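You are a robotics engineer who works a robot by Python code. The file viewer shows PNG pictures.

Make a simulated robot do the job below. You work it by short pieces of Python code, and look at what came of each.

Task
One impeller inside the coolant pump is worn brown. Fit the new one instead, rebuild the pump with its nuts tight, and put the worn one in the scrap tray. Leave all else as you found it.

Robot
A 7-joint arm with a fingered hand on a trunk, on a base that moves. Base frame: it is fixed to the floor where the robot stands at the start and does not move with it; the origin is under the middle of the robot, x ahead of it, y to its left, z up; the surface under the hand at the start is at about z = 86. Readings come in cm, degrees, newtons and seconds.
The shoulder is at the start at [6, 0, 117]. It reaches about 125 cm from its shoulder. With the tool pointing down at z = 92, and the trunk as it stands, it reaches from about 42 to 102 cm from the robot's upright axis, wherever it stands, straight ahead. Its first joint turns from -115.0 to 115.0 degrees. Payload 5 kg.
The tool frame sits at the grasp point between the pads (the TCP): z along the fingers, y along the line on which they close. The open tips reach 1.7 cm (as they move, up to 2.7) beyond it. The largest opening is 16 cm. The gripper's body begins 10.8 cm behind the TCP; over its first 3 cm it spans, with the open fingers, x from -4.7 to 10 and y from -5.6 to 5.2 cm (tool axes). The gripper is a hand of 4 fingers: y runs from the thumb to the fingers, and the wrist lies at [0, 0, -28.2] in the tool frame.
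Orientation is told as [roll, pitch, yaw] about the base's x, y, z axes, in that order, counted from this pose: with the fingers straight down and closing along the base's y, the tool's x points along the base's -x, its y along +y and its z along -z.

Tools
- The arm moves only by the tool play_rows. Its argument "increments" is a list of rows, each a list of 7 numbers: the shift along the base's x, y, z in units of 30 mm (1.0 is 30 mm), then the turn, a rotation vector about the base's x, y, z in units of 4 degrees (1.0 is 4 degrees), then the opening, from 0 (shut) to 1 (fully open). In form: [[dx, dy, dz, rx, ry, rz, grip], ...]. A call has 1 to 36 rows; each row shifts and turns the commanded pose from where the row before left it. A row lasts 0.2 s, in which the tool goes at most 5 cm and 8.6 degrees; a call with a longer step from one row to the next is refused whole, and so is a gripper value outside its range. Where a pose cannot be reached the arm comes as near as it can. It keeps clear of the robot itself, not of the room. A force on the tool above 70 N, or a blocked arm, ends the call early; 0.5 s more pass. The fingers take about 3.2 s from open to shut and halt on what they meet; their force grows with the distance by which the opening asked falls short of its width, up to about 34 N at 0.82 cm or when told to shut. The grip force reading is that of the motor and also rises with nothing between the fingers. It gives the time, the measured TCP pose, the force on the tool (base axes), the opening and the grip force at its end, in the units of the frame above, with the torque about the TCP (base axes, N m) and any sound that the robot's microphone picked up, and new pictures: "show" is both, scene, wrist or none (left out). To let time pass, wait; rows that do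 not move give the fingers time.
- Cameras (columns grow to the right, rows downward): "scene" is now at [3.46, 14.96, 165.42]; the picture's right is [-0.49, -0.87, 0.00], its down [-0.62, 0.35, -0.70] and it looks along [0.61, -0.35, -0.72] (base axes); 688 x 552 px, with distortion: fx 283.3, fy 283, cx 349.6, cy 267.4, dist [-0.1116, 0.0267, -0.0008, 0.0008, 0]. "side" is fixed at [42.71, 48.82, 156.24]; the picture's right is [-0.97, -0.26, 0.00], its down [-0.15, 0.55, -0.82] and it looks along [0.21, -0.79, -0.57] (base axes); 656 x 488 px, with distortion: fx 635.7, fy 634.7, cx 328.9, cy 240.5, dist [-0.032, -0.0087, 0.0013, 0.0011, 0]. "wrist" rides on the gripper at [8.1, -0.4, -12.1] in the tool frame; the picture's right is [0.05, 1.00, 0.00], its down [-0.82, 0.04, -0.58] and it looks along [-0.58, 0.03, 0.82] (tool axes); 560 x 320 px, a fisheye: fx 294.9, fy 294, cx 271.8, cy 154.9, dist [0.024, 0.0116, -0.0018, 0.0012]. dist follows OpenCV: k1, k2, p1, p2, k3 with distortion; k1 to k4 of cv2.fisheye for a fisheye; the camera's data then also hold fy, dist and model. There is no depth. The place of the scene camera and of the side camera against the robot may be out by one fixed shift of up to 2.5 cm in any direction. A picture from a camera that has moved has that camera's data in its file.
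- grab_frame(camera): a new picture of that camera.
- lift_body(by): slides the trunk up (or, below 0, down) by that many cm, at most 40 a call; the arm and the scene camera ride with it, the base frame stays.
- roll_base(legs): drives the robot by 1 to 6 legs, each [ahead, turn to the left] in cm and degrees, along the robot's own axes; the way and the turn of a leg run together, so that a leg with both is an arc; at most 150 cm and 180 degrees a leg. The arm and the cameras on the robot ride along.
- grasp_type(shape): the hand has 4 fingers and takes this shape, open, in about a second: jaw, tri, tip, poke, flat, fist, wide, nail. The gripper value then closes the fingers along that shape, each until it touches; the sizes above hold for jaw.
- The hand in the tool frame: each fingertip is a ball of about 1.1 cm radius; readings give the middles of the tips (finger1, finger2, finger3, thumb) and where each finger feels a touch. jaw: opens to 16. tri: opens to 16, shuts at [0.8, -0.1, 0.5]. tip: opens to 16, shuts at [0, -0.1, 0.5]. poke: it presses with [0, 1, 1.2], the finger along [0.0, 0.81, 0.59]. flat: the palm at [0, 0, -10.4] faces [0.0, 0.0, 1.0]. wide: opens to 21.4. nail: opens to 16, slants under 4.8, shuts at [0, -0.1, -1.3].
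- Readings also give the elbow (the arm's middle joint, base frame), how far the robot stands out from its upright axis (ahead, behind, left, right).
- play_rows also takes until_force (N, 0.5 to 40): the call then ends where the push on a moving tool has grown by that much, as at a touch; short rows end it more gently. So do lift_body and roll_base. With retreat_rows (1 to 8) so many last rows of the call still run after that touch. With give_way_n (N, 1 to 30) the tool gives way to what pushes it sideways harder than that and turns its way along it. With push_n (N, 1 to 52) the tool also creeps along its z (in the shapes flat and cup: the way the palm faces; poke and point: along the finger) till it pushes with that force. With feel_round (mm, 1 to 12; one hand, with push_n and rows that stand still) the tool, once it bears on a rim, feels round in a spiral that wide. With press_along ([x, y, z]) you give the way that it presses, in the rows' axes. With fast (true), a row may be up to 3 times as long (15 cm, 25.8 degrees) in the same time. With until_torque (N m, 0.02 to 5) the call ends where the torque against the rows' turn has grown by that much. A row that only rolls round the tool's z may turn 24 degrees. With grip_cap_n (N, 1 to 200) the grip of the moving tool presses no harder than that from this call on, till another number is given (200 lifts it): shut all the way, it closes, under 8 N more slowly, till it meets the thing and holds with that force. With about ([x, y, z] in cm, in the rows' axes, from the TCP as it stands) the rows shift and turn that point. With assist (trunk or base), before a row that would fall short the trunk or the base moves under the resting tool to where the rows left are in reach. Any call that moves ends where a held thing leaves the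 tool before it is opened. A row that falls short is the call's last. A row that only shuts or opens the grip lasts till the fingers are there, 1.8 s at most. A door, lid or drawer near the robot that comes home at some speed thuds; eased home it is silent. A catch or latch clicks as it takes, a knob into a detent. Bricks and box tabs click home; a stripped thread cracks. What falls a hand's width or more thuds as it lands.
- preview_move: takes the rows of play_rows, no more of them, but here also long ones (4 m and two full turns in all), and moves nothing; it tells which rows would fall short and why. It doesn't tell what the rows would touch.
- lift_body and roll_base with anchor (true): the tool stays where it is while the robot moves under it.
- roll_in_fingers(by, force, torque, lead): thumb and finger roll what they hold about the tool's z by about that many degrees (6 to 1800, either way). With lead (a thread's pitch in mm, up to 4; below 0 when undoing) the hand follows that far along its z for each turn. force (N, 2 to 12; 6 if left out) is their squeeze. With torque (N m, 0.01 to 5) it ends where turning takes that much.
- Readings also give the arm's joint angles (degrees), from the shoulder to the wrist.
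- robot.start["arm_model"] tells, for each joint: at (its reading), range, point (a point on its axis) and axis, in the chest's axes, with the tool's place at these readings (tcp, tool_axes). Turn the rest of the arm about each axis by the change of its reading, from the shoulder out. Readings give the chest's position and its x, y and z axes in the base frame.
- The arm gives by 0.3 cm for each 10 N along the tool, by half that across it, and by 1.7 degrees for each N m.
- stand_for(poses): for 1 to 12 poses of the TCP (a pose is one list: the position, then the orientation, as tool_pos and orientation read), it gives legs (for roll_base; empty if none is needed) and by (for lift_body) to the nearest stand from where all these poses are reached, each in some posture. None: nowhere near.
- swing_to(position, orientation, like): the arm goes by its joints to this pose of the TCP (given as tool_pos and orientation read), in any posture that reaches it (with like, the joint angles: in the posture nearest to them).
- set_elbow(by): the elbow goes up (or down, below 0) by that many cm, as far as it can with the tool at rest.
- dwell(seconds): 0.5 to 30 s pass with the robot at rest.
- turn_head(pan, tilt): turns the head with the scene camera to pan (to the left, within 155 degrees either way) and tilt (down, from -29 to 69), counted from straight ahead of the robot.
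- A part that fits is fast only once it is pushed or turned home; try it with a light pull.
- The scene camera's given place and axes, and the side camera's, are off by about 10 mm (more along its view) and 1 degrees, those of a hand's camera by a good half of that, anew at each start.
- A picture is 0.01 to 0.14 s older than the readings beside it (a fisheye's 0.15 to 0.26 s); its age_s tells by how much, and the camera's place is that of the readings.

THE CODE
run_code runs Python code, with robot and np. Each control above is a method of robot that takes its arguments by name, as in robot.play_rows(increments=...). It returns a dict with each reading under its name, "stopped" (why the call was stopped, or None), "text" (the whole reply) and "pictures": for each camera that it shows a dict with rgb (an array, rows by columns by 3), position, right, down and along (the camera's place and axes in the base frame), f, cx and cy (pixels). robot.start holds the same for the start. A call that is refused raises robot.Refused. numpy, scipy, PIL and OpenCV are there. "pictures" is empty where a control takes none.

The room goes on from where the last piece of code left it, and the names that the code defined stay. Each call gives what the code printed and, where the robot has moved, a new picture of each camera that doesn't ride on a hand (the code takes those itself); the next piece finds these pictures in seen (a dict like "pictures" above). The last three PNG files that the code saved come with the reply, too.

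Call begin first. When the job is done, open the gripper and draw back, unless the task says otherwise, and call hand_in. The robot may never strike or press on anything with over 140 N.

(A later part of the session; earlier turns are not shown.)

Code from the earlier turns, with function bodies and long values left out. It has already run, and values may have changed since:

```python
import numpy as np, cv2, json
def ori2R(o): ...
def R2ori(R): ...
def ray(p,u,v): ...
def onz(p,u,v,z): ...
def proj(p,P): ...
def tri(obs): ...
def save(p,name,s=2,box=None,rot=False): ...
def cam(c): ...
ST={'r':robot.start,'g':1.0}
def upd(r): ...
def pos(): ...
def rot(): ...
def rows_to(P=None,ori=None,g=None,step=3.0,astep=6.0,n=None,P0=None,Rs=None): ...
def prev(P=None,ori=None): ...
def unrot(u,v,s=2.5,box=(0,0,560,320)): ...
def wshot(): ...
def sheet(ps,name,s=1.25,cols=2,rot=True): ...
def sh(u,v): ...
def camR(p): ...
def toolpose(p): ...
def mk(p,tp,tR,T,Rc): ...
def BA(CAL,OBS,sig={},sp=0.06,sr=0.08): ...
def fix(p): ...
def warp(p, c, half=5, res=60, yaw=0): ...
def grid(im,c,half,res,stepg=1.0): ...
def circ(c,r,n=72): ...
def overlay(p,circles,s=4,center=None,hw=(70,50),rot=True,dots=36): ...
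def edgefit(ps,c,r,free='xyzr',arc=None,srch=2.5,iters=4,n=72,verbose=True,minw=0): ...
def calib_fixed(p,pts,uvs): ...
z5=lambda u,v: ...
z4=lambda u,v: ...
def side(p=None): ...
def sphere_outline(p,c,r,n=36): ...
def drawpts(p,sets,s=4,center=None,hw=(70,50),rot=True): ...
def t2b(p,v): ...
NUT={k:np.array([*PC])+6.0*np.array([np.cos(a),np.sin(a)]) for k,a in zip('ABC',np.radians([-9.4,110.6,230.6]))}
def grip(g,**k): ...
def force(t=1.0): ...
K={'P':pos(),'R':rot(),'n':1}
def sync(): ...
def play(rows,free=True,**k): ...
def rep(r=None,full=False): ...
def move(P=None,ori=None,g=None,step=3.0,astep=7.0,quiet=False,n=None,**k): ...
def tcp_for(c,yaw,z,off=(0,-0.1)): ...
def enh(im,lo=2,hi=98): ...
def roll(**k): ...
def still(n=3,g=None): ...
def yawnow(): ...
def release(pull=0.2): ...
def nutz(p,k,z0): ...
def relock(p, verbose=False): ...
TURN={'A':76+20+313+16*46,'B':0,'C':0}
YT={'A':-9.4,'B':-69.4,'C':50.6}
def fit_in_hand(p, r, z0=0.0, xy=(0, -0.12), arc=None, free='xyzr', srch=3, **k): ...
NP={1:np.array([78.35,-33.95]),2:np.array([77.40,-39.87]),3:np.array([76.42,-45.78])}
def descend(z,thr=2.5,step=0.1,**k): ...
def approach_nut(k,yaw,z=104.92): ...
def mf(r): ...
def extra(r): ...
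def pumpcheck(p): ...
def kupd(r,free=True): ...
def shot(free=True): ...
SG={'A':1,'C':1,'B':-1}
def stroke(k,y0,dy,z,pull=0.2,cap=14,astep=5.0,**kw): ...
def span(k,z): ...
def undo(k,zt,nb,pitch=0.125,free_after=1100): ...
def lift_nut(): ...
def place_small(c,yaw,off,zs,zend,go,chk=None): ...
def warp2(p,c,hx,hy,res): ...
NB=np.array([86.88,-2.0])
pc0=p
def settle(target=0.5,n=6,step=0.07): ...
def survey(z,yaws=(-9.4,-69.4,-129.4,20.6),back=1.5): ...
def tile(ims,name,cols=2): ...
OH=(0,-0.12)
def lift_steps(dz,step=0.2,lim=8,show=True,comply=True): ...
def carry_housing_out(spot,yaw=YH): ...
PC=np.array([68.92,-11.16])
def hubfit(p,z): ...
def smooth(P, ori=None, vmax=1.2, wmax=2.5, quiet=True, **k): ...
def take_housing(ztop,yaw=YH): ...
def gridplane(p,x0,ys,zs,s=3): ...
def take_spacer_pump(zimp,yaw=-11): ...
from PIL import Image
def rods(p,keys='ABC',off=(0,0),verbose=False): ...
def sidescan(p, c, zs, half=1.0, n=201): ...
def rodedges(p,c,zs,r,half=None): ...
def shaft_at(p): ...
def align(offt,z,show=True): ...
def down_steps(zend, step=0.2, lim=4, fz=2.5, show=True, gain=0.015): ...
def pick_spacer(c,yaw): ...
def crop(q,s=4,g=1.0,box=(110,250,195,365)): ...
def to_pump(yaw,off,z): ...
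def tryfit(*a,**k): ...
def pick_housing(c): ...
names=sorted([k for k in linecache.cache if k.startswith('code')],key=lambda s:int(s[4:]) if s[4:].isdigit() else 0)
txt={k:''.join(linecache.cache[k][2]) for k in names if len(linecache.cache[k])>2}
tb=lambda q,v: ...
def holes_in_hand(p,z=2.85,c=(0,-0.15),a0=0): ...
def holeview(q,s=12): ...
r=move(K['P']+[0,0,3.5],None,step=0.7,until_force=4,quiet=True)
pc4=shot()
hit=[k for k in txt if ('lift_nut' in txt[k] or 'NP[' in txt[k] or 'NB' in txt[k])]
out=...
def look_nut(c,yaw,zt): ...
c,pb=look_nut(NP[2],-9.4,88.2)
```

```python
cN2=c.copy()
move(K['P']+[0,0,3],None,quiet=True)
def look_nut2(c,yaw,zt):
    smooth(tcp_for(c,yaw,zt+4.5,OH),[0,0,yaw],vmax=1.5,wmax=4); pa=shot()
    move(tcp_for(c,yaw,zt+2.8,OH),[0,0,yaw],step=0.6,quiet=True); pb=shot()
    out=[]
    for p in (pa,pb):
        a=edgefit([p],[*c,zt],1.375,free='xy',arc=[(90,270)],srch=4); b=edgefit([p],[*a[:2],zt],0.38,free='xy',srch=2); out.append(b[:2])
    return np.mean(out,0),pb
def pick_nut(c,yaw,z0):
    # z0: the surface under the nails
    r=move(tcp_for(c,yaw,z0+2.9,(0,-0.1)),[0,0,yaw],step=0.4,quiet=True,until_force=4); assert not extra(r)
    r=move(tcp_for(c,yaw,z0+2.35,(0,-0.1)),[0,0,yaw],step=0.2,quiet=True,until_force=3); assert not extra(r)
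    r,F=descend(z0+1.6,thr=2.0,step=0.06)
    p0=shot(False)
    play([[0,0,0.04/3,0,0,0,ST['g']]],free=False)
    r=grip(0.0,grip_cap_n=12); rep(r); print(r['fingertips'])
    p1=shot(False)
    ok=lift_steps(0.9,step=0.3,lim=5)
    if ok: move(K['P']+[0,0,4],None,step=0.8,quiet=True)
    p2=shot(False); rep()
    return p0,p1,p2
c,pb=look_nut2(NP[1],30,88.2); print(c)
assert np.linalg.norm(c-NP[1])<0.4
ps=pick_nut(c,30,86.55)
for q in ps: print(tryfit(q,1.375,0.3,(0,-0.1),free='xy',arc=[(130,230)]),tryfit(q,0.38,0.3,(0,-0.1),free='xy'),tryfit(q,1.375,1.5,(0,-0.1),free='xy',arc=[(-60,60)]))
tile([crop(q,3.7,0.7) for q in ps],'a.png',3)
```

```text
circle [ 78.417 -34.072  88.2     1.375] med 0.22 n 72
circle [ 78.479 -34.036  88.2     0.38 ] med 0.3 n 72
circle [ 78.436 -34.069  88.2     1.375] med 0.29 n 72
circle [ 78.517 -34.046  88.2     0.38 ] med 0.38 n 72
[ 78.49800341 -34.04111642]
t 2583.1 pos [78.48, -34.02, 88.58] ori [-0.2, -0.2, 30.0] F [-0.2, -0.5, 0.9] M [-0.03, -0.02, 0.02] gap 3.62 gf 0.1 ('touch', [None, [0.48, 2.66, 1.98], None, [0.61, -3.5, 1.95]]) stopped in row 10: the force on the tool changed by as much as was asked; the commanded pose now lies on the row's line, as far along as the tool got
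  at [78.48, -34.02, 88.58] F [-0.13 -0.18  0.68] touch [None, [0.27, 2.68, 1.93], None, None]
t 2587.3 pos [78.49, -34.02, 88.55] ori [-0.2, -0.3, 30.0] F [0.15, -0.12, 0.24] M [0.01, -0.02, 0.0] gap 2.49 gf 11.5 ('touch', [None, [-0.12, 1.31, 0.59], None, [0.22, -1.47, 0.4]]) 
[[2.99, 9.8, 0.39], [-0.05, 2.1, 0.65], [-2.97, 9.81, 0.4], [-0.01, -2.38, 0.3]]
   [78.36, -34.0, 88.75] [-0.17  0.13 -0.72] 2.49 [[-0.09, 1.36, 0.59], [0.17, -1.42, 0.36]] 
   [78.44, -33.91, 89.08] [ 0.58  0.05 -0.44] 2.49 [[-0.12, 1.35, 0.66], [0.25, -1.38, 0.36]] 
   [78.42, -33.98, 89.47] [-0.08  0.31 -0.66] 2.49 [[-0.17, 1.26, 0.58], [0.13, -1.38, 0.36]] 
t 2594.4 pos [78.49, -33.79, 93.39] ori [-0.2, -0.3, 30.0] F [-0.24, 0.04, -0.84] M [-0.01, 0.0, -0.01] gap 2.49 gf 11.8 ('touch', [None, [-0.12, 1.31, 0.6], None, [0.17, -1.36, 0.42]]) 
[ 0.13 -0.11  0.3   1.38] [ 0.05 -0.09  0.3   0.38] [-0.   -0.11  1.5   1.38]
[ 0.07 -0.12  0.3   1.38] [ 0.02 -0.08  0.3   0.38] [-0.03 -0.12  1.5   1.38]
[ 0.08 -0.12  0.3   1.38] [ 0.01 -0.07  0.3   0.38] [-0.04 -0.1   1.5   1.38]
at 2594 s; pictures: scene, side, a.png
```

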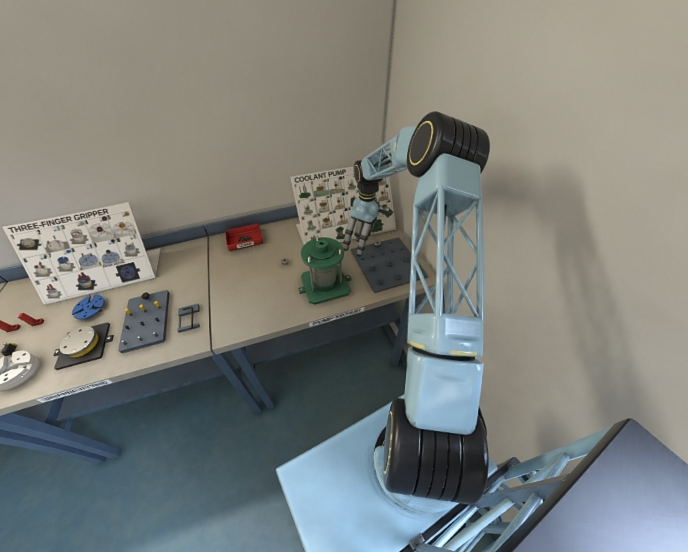

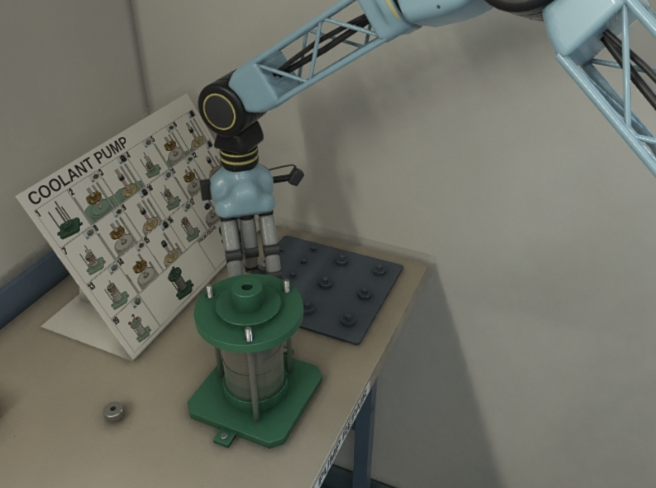

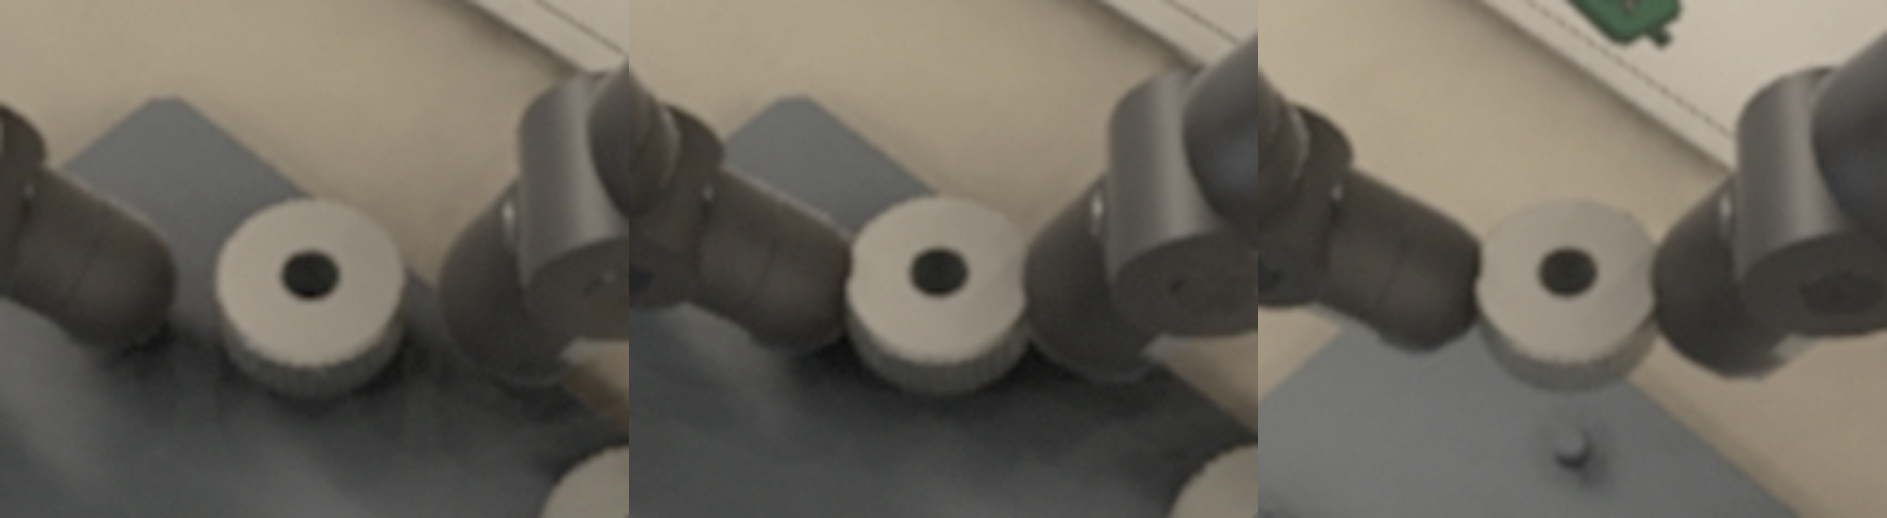

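```python
def over_rod(k,off):
    yaw=YT[k]+15
    move([K['P'][0],K['P'][1],111.5],None,step=1.5,quiet=True)
    smooth(tcp_for(NUT[k],yaw,111.5,off),[0,0,yaw],vmax=1.5,wmax=5)
    ims=[]
    for z in (110.3,109.7):
        move(tcp_for(NUT[k],yaw,z,off),[0,0,yaw],step=0.6,quiet=True); q=shot()
        x=edgefit([q],[*NUT[k],104.47],0.35,free='xy',srch=2.5,verbose=False)
        f=[tryfit(q,1.375,0.3,off,free='xy',arc=[(130,230)]),tryfit(q,0.38,0.3,off,free='xy'),tryfit(q,1.375,1.5,off,free='xy',arc=[(-60,60)])]
        rod_t=np.linalg.inv(q['tR2'])@(x[:3]-q['tp2'])
        print('rod',x.round(2),'in tool',rod_t.round(2),'nut',f,'K',K['P'].round(2),'meas',q['tp2'].round(2))
        ims.append(overlay(q,[(x[:3],0.35),([*x[:2],102.85],0.5),(tb(q,f[1][:3]),0.38),(tb(q,f[1][:3]),1.375)],6,[*NUT[k],106.5],(75,75)))
    tile(ims,'a.png',2)
    return q,rod_t,f[1]
q,rod_t,fn=over_rod('C',(0.02,-0.09)); rep()
```

```text
rod [ 65.09 -15.73 104.47   0.35] in tool [-0.02 -0.16  5.9 ] nut [array([ 0.07, -0.08,  0.3 ,  1.38]), array([-0.01, -0.08,  0.3 ,  0.38]), array([-0.01, -0.03,  1.5 ,  1.38])] K [ 65.23 -15.8  110.33] meas [ 65.24 -15.77 110.37]
rod [ 65.08 -15.69 104.47   0.35] in tool [-0.01 -0.22  5.19] nut [array([ 0.07, -0.08,  0.3 ,  1.38]), array([-0.  , -0.08,  0.3 ,  0.38]), array([-0.02, -0.06,  1.5 ,  1.38])] K [ 65.28 -15.79 109.69] meas [ 65.28 -15.76 109.66]
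t 2608.4 pos [65.34, -15.78, 109.76] ori [0.1, 0.0, -114.6] F [-0.33, -0.19, -0.7] M [0.03, 0.02, 0.01] gap 2.41 gf 12.2 ('touch', [None, [-0.12, 1.43, 0.62], None, [0.18, -1.37, 0.44]])
at 2608 s; pictures: scene, side, a.png
```

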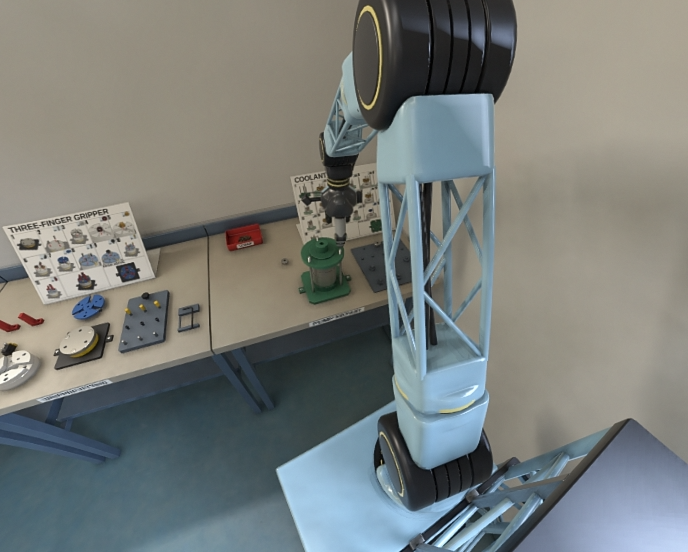

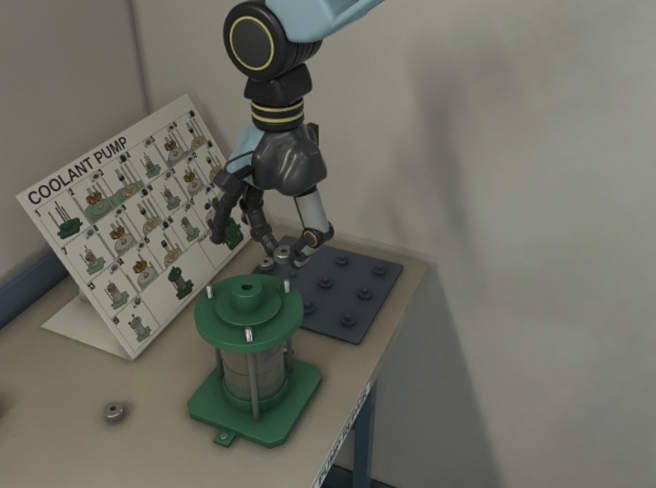

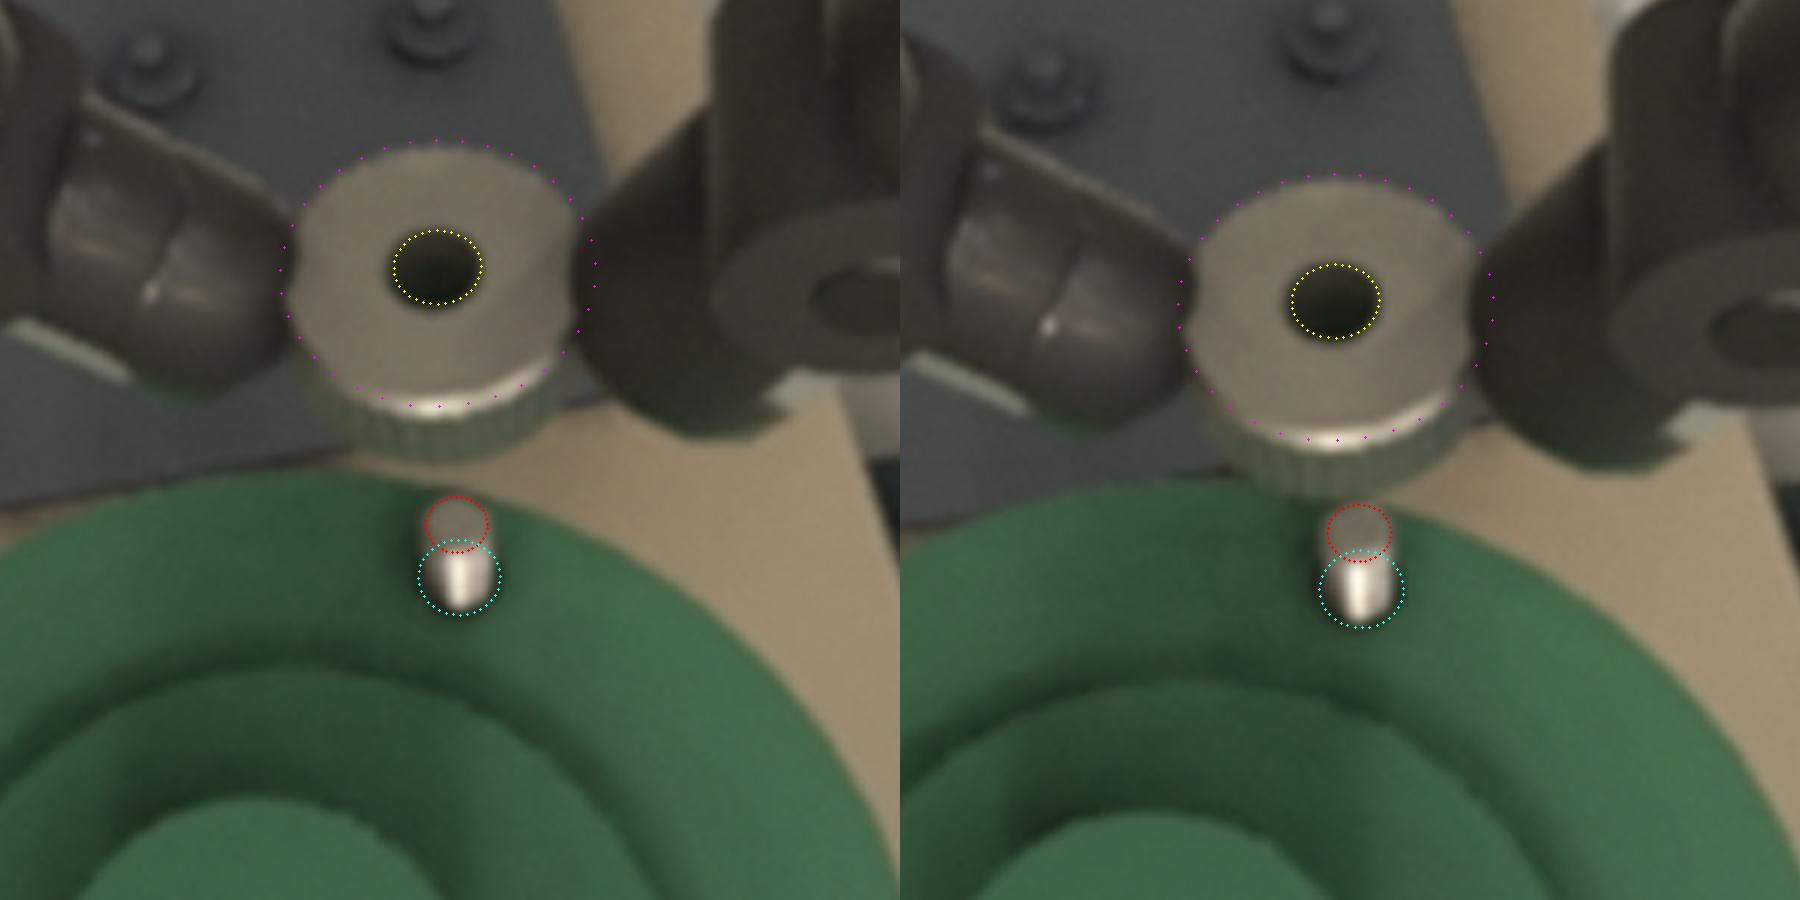

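```python
def put_nut(dt):
    d=K['R']@np.array([dt[0],dt[1],0])
    move([K['P'][0]+d[0],K['P'][1]+d[1],107.4],None,step=0.5,quiet=True,free=False)
    q=shot(False); print(q['tp2'].round(2),K['P'].round(2))
    move([K['P'][0],K['P'][1],106.8],None,step=0.3,quiet=True,free=False,until_force=3)
    ok=down_steps(104.98,step=0.15,fz=1.0,lim=4)
    q2=shot(False); rep()
    return q,q2
qa,qb=put_nut((-0.02,-0.11))
tile([crop(x,5,1) for x in (qa,qb)],'a.png',2)
```

```text
[ 65.13 -15.75 107.3 ] [ 65.17 -15.76 107.4 ]
   [65.22, -15.81, 106.54] [-0.03  0.11 -0.64] 2.41 [[-0.07, 1.38, 0.58], [0.13, -1.35, 0.42]] 
   [65.33, -15.62, 106.36] [ 0.19  0.19 -1.22] 2.41 [[-0.06, 1.45, 0.61], [0.07, -1.36, 0.45]] 
   [65.27, -15.68, 106.29] [ 0.    0.03 -0.62] 2.41 [[-0.12, 1.39, 0.55], [0.11, -1.38, 0.38]] 
   [65.24, -15.87, 106.21] [ 0.45 -0.15 -0.86] 2.41 [[-0.12, 1.41, 0.61], [0.11, -1.37, 0.47]] 
   [65.08, -15.88, 106.05] [ 0.24  0.08 -0.66] 2.41 [[-0.05, 1.41, 0.61], [0.13, -1.39, 0.47]] 
   [65.19, -15.79, 105.85] [ 0.14 -0.04 -0.61] 2.41 [[-0.04, 1.38, 0.65], [0.09, -1.39, 0.34]] 
   [65.26, -15.8, 105.76] [ 0.04 -0.24 -0.21] 2.41 [[-0.12, 1.4, 0.56], [0.16, -1.34, 0.44]] 
   [65.26, -15.72, 105.65] [-0.14  0.25 -0.82] 2.41 [[-0.17, 1.43, 0.58], [0.13, -1.37, 0.41]] 
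   [65.12, -15.69, 105.42] [ 0.52 -0.44 -0.34] 2.41 [[-0.08, 1.32, 0.64], [0.19, -1.42, 0.4]] 
   [65.18, -15.85, 105.31] [ 0.87 -1.22 -1.39] 2.38 [[-0.09, 1.28, 0.58], [0.1, -1.44, 0.37]] 
   [65.2, -15.86, 105.29] [ 0.57 -0.49 -0.61] 2.38 [[-0.12, 1.31, 0.58], [0.03, -1.4, 0.43]] 
   [65.15, -15.88, 105.21] [-0.15 -0.25  2.46] 2.41 [[-0.11, 1.3, 0.58], [0.06, -1.33, 0.4]] 
t 2627.1 pos [65.15, -15.88, 105.21] ori [0.1, 0.0, -114.6] F [-0.45, 0.22, 3.16] M [-0.01, 0.01, 0.03] gap 2.41 gf 12.2 ('touch', [None, [-0.16, 1.25, 0.66], None, [0.11, -1.41, 0.44]])
at 2627 s; pictures: scene, side, a.png
```

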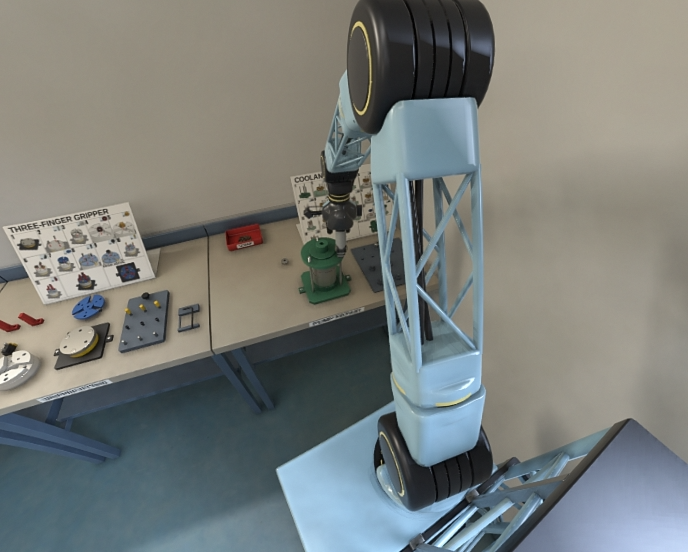

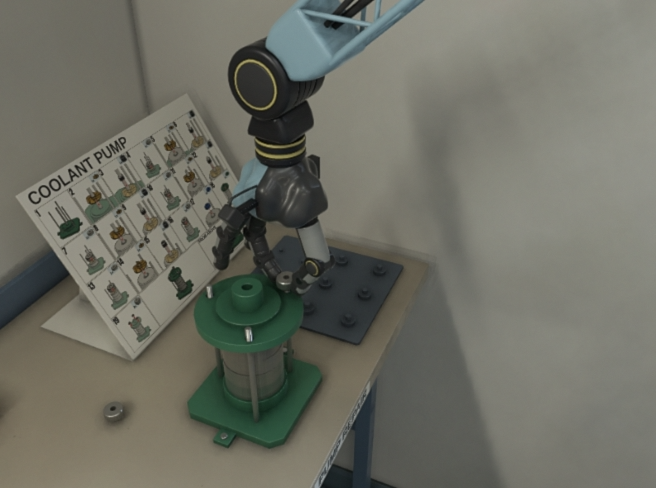

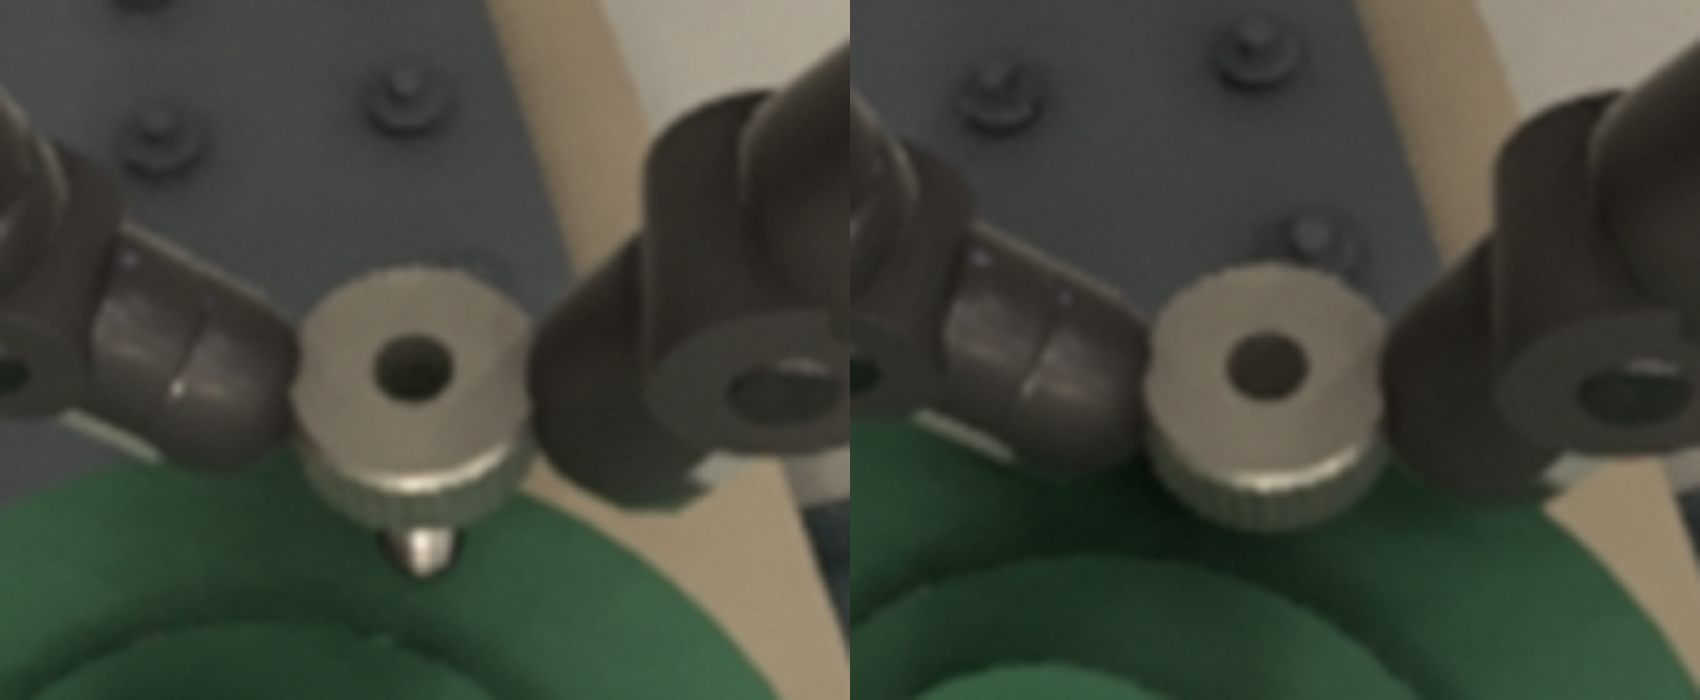

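```python
def first_turn(k,off):
    y1=YT[k]-20
    c=K['P'][:2]+(K['R']@np.array([off[0],off[1],0]))[:2]
    rows=rows_to(tcp_for(c,y1,K['P'][2],off),[0,0,y1],0,astep=3.0,P0=K['P'],Rs=K['R'])
    r=play(rows+still(4,0),free=False,until_force=10,until_torque=0.15); rep(r)
    release(-0.1)
    return c
ON_={}
def doup(k,zt,nb,press=0.1,pitch=0.125,tq=0.15,per=4):
    ims=[]; hit=False
    for j in range(nb):
        for i in range(per):
            z=104.98 if zt<104.6 else max(105.08+press,zt+0.2)
            a,b=span(k,z-press+1e-6)
            r=stroke(k,b,a-b,z,pull=-press,until_torque=tq); TURN[k]+=b-a
            print('(%.2f z%.2f %s %.2f)'%(r['finger_gap'],ST['z0']-z,np.round(mf(r),1),r['moment'][2]),extra(r)[:60],end=' ')
            if extra(r): hit=True; break
            release(-press)
            zt-=pitch*(b-a)/360
        p=shot(not hit); zs=nutz(p,k,zt); print('turn',TURN[k],'zt %.2f'%zt,zs); zt=max(104.45,0.7*zt+0.3*zs[0])
        ims.append(overlay(p,[([*NUT[k],zt],1.38)],4,[*NUT[k],zt-0.3],(60,55)))
        if hit: break
    tile(ims,'a.png',4)
    return zt,hit
def pulltest(k,z,dz=0.2):
    y=YT[k]-8
    r=stroke(k,y,-0.5,z,pull=dz); F=mf(r); print('pull',ST['F0'],F,r['finger_gap'])
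    release(dz); return F[2]
c=first_turn('C',(0.01,-0.07)); print(c)
TURN['C']=35
zt,hit=doup('C',104.94,2)
if not hit: pulltest('C',105.15)
```

```text
t 2630.4 pos [65.13, -15.89, 105.18] ori [0.1, -0.2, -149.3] F [-0.94, -0.73, 2.82] M [-0.03, 0.01, 0.01] gap 2.41 gf 12.3 ('touch', [None, [-0.11, 1.27, 0.53], None, [0.07, -1.5, 0.37]]) 
[ 65.12208265 -15.73895405]
(2.33 z0.02 [-1.6  0.2 -0.2] 0.02)  (2.30 z-0.06 [-1.8 -1.8 -0.1] 0.02)  (2.38 z0.04 [-0.3  0.8  0.2] -0.01)  (2.33 z0.06 [-0.6 -0.2  2.5] 0.06)  turn 195.0 zt 104.88 [104.92 104.86]
(2.34 z0.06 [-0.4  0.3  2.4] 0.03)  (2.45 z-0.07 [ 1.7 -0.6  0.6] 0.04)  (2.33 z0.05 [1.2 2.7 0.2] 0.03)  (2.24 z-0.10 [-3.3  1.1  0.1] 0.02)  turn 355.0 zt 104.84 [104.96 104.9 ]
pull [0.03, 0.29, 0.04] [-0.01, 1.2, -3.7] 2.5
at 2703 s; pictures: scene, side, a.png
```

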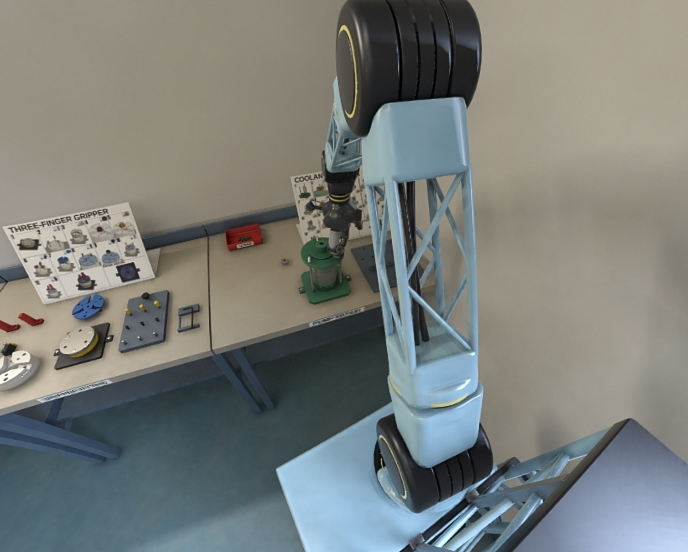

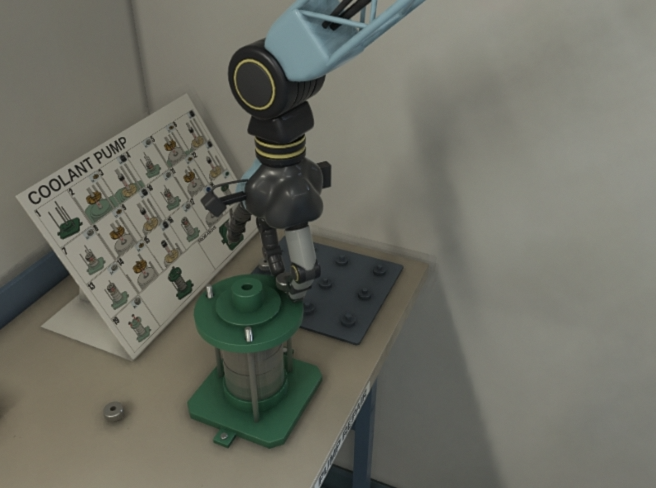

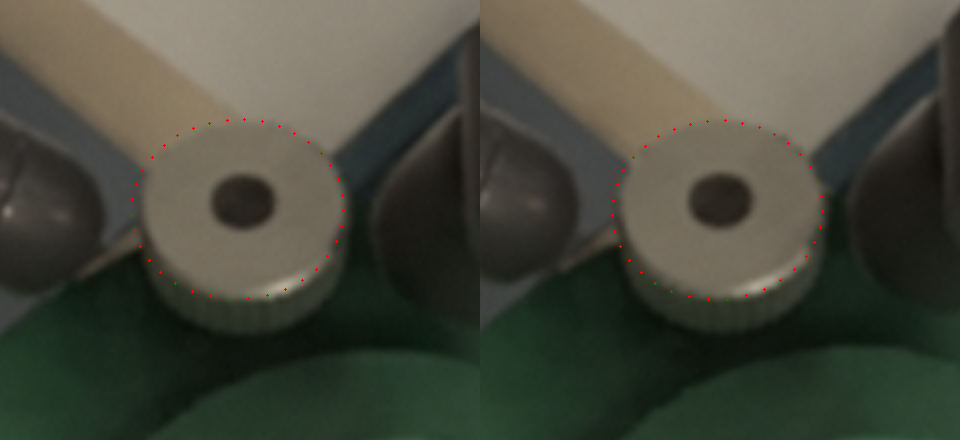

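```python
zt,hit=doup('C',104.83,6,press=0.02); print(zt,hit)
```

```text
(2.42 z0.04 [-0.5 -0.3  0.3] 0.02)  (2.50 z-0.01 [ 2.3 -1.   0. ] 0.05)  (2.28 z-0.09 [-2.6  0.8  0.1] 0.03)  (2.32 z-0.01 [0.1 2.3 0.1] 0.04)  turn 515.0 zt 104.77 [104.88 104.81]
(2.41 z0.02 [-0.2  1.6  0.4] -0.02)  (2.30 z-0.02 [-1.5 -0.1 -0. ] 0.02)  (2.34 z0.11 [0.4 1.5 0.2] -0.02)  (2.41 z0.07 [0.1 1.4 0.5] 0.00)  turn 675.0 zt 104.75 [104.77 104.71]
(2.45 z0.07 [-1.4  0.4  0.4] 0.05)  (2.13 z-0.12 [-0.3 -0.1  0. ] -0.01)  (2.12 z-0.14 [-1.6  0.2 -1.9] 0.05)  (2.40 z-0.07 [ 2.1 -2.5  0.7] 0.03)  turn 835.0 zt 104.70 [104.63 104.58]
(2.42 z0.03 [-0.2  0.5  2.5] 0.02)  (2.38 z-0.13 [0.9 1.8 0.3] 0.04)  (2.39 z-0.09 [-0.9  0.7 -0.1] 0.05)  (2.20 z-0.07 [-1.9  0.6 -0.3] 0.02)  turn 995.0 zt 104.62 [104.62 104.57]
(2.15 z-0.01 [-0.7  0.   0.2] 0.02)  (2.38 z-0.04 [ 0.1  1.2 -0.2] 0.04)  (2.09 z0.02 [-0.9 -0.2  0.4] 0.03)  (2.22 z-0.12 [-0.9  0.1 -0. ] 0.03)  turn 1125.0 zt 104.58 [104.69 104.62]
(2.41 z0.00 [-0.3  0.8  0. ] 0.00)  (2.40 z-0.03 [-0.1  1.5 -0.1] 0.01)  (2.31 z0.08 [-1.2  0.   0.2] 0.02)  (2.51 z-0.03 [0.6 2.6 0.1] 0.05)  turn 1240.0 zt 104.57 [104.55 104.48]
104.56501208333331 False
at 2900 s; pictures: scene, side, a.png
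```

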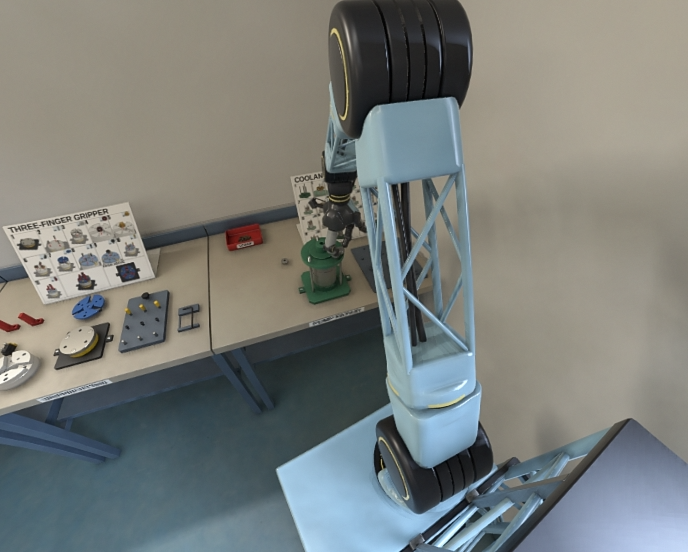

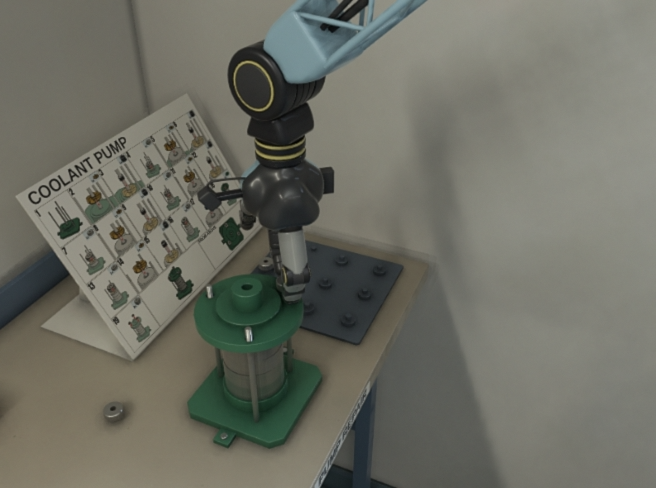

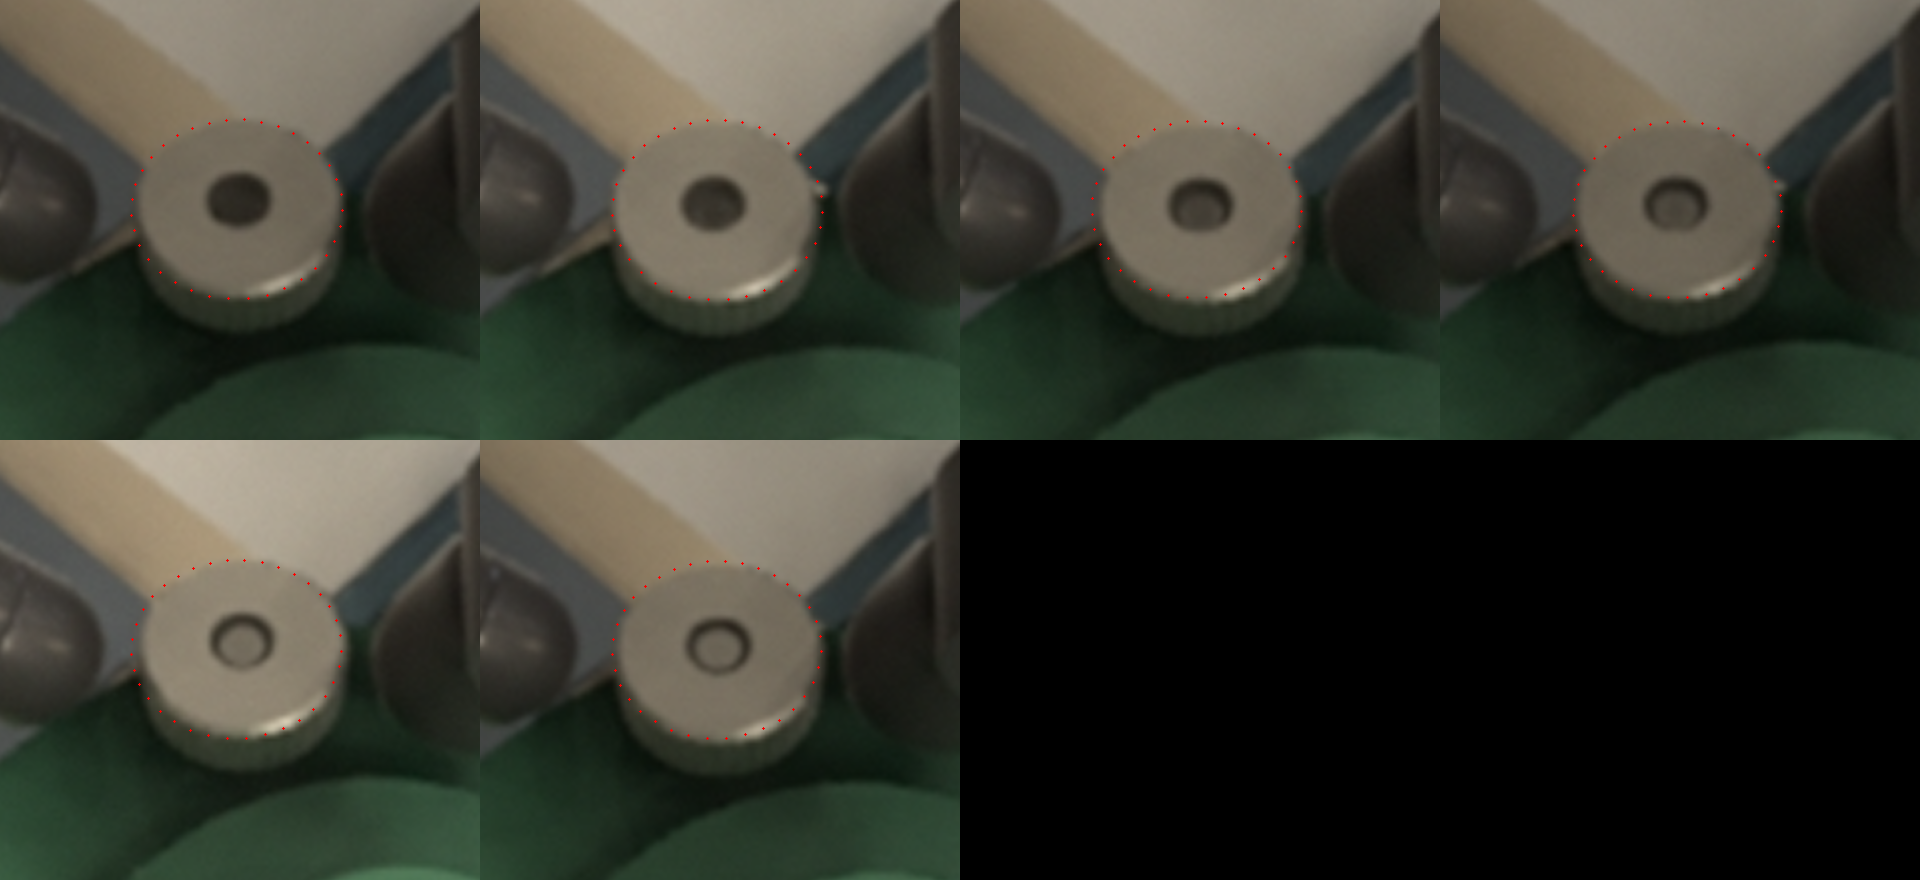

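```python
zt,hit=doup('C',104.55,4,press=0.0); print(zt,hit); rep()
```

```text
(2.42 z0.09 [-1.9  3.6  0.2] 0.01)  (2.23 z-0.11 [-0.7  0.9  0. ] 0.01)  (2.32 z0.11 [-0.8 -0.2  0.3] 0.05)  (2.38 z0.04 [ 3.   0.9 -0.1] 0.01)  turn 1340.0 zt 104.52 [104.42 104.59]
(2.46 z-0.06 [-0.9  0.7 -0.1] 0.02)  (2.43 z-0.04 [ 0.2  2.  -0.2] 0.05)  (2.35 z-0.03 [-1.4  0.6 -0.2] 0.04)  (2.23 z-0.07 [-1.2  0.2  0. ] 0.04)  turn 1440.0 zt 104.45 [104.51 104.41]
(2.31 z-0.02 [0.3 1.9 0.2] 0.03)  (2.32 z0.01 [-0.9  0.2 -0.4] 0.02)  (2.26 z0.07 [-1.9 -0.   0.1] 0.04)  (2.27 z-0.06 [-0.8  2.6  0.2] 0.02)  turn 1540.0 zt 104.43 [104.37 104.27]
(2.29 z-0.01 [ 1.6 -1.5  0. ] 0.03)  (2.37 z-0.08 [ 0.8 -0.6 -0.2] 0.08)  (2.39 z-0.06 [-0.8 -0.1 -0.2] 0.07)  (2.34 z-0.03 [ 0.6  2.4 -0. ] 0.12)  turn 1640.0 zt 104.42 [104.36 104.24]
104.45 False
t 3018.2 pos [65.3, -15.87, 104.98] ori [0.2, -0.1, -149.3] F [0.14, -0.03, 0.01] M [-0.01, -0.01, -0.02] gap 3.56 gf 0.1
at 3018 s; pictures: scene, side, a.png
```

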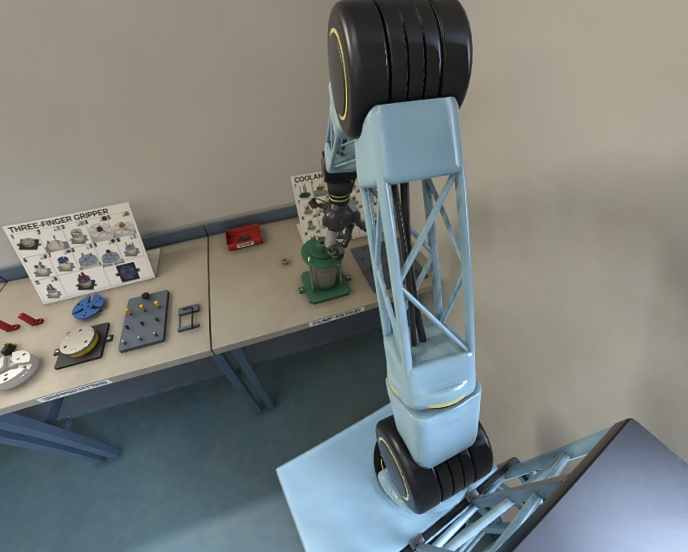

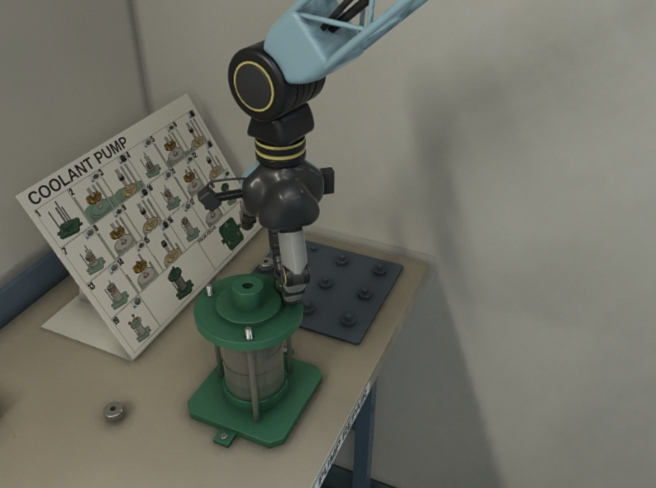

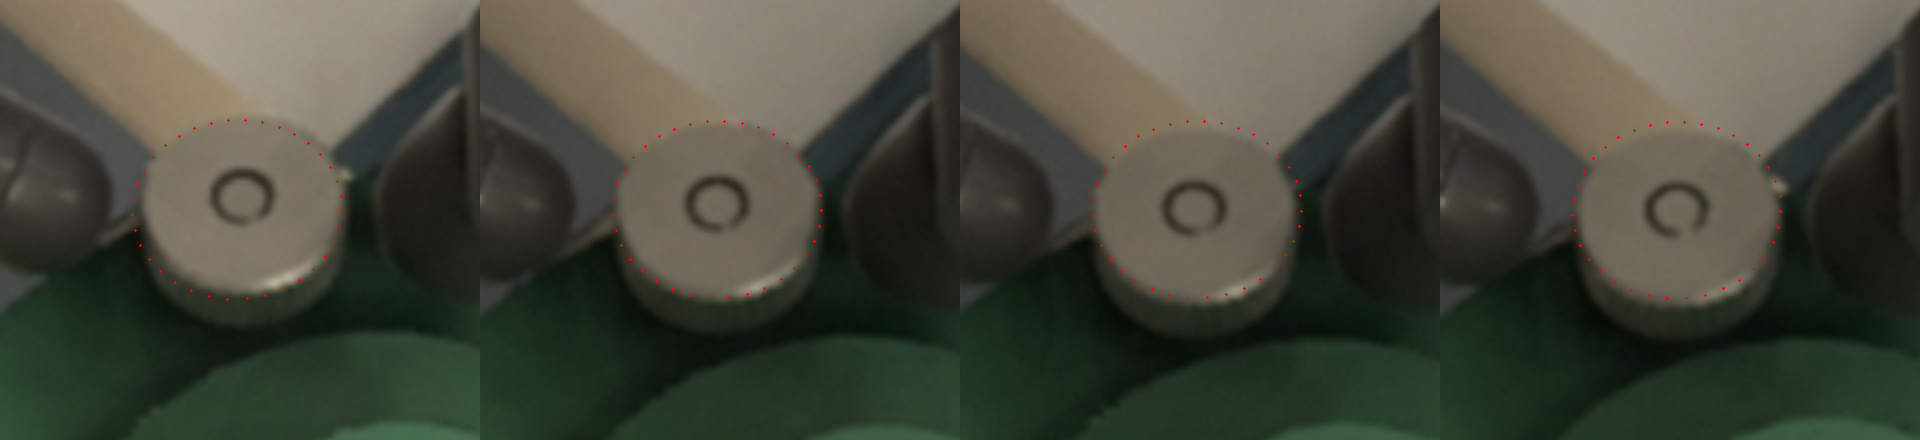

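```python
sC=side()
move(K['P']+[0,0,4.5],None,step=0.8,quiet=True)
smooth(tcp_for(PC,-9.4,110,(0,-0.12)),[0,0,-9.4],wmax=5)
move(tcp_for(PC,-9.4,109,(0,-0.12)),[0,0,-9.4],quiet=True)
pc5=shot()
def covfit(q):
    return [edgefit([q],[*PC,106.07],0.68,free='xy',verbose=False)[:2].round(2), edgefit([q],[*PC,103.35],4.279,free='xyz',verbose=False)[:3].round(2), edgefit([q],[*PC,102.8],7.15,free='xyz',verbose=False,arc=[(-180,180)])[:3].round(2)]
for q in (pc4,pc5): print(covfit(q))
move([58,-9,106],[0,-35,-9.4],quiet=True); pl3=shot()
tile([overlay(x,[],3,[*PC,103],(160,130)) for x in (pc4,pc5)]+[overlay(pl3,[],4,[*PC,101.5],(120,90)),np.array(Image.fromarray(sC['rgb'][250:400,180:330]).resize((750,750),Image.BICUBIC))],'a.png',2)
```

```text
[array([ 68.98, -11.08]), array([ 69.  , -11.05, 103.37]), array([ 68.99, -11.09, 102.68])]
[array([ 68.87, -11.3 ]), array([ 68.86, -11.18, 103.56]), array([ 68.96, -11.14, 102.89])]
at 3032 s; pictures: scene, side, a.png
```

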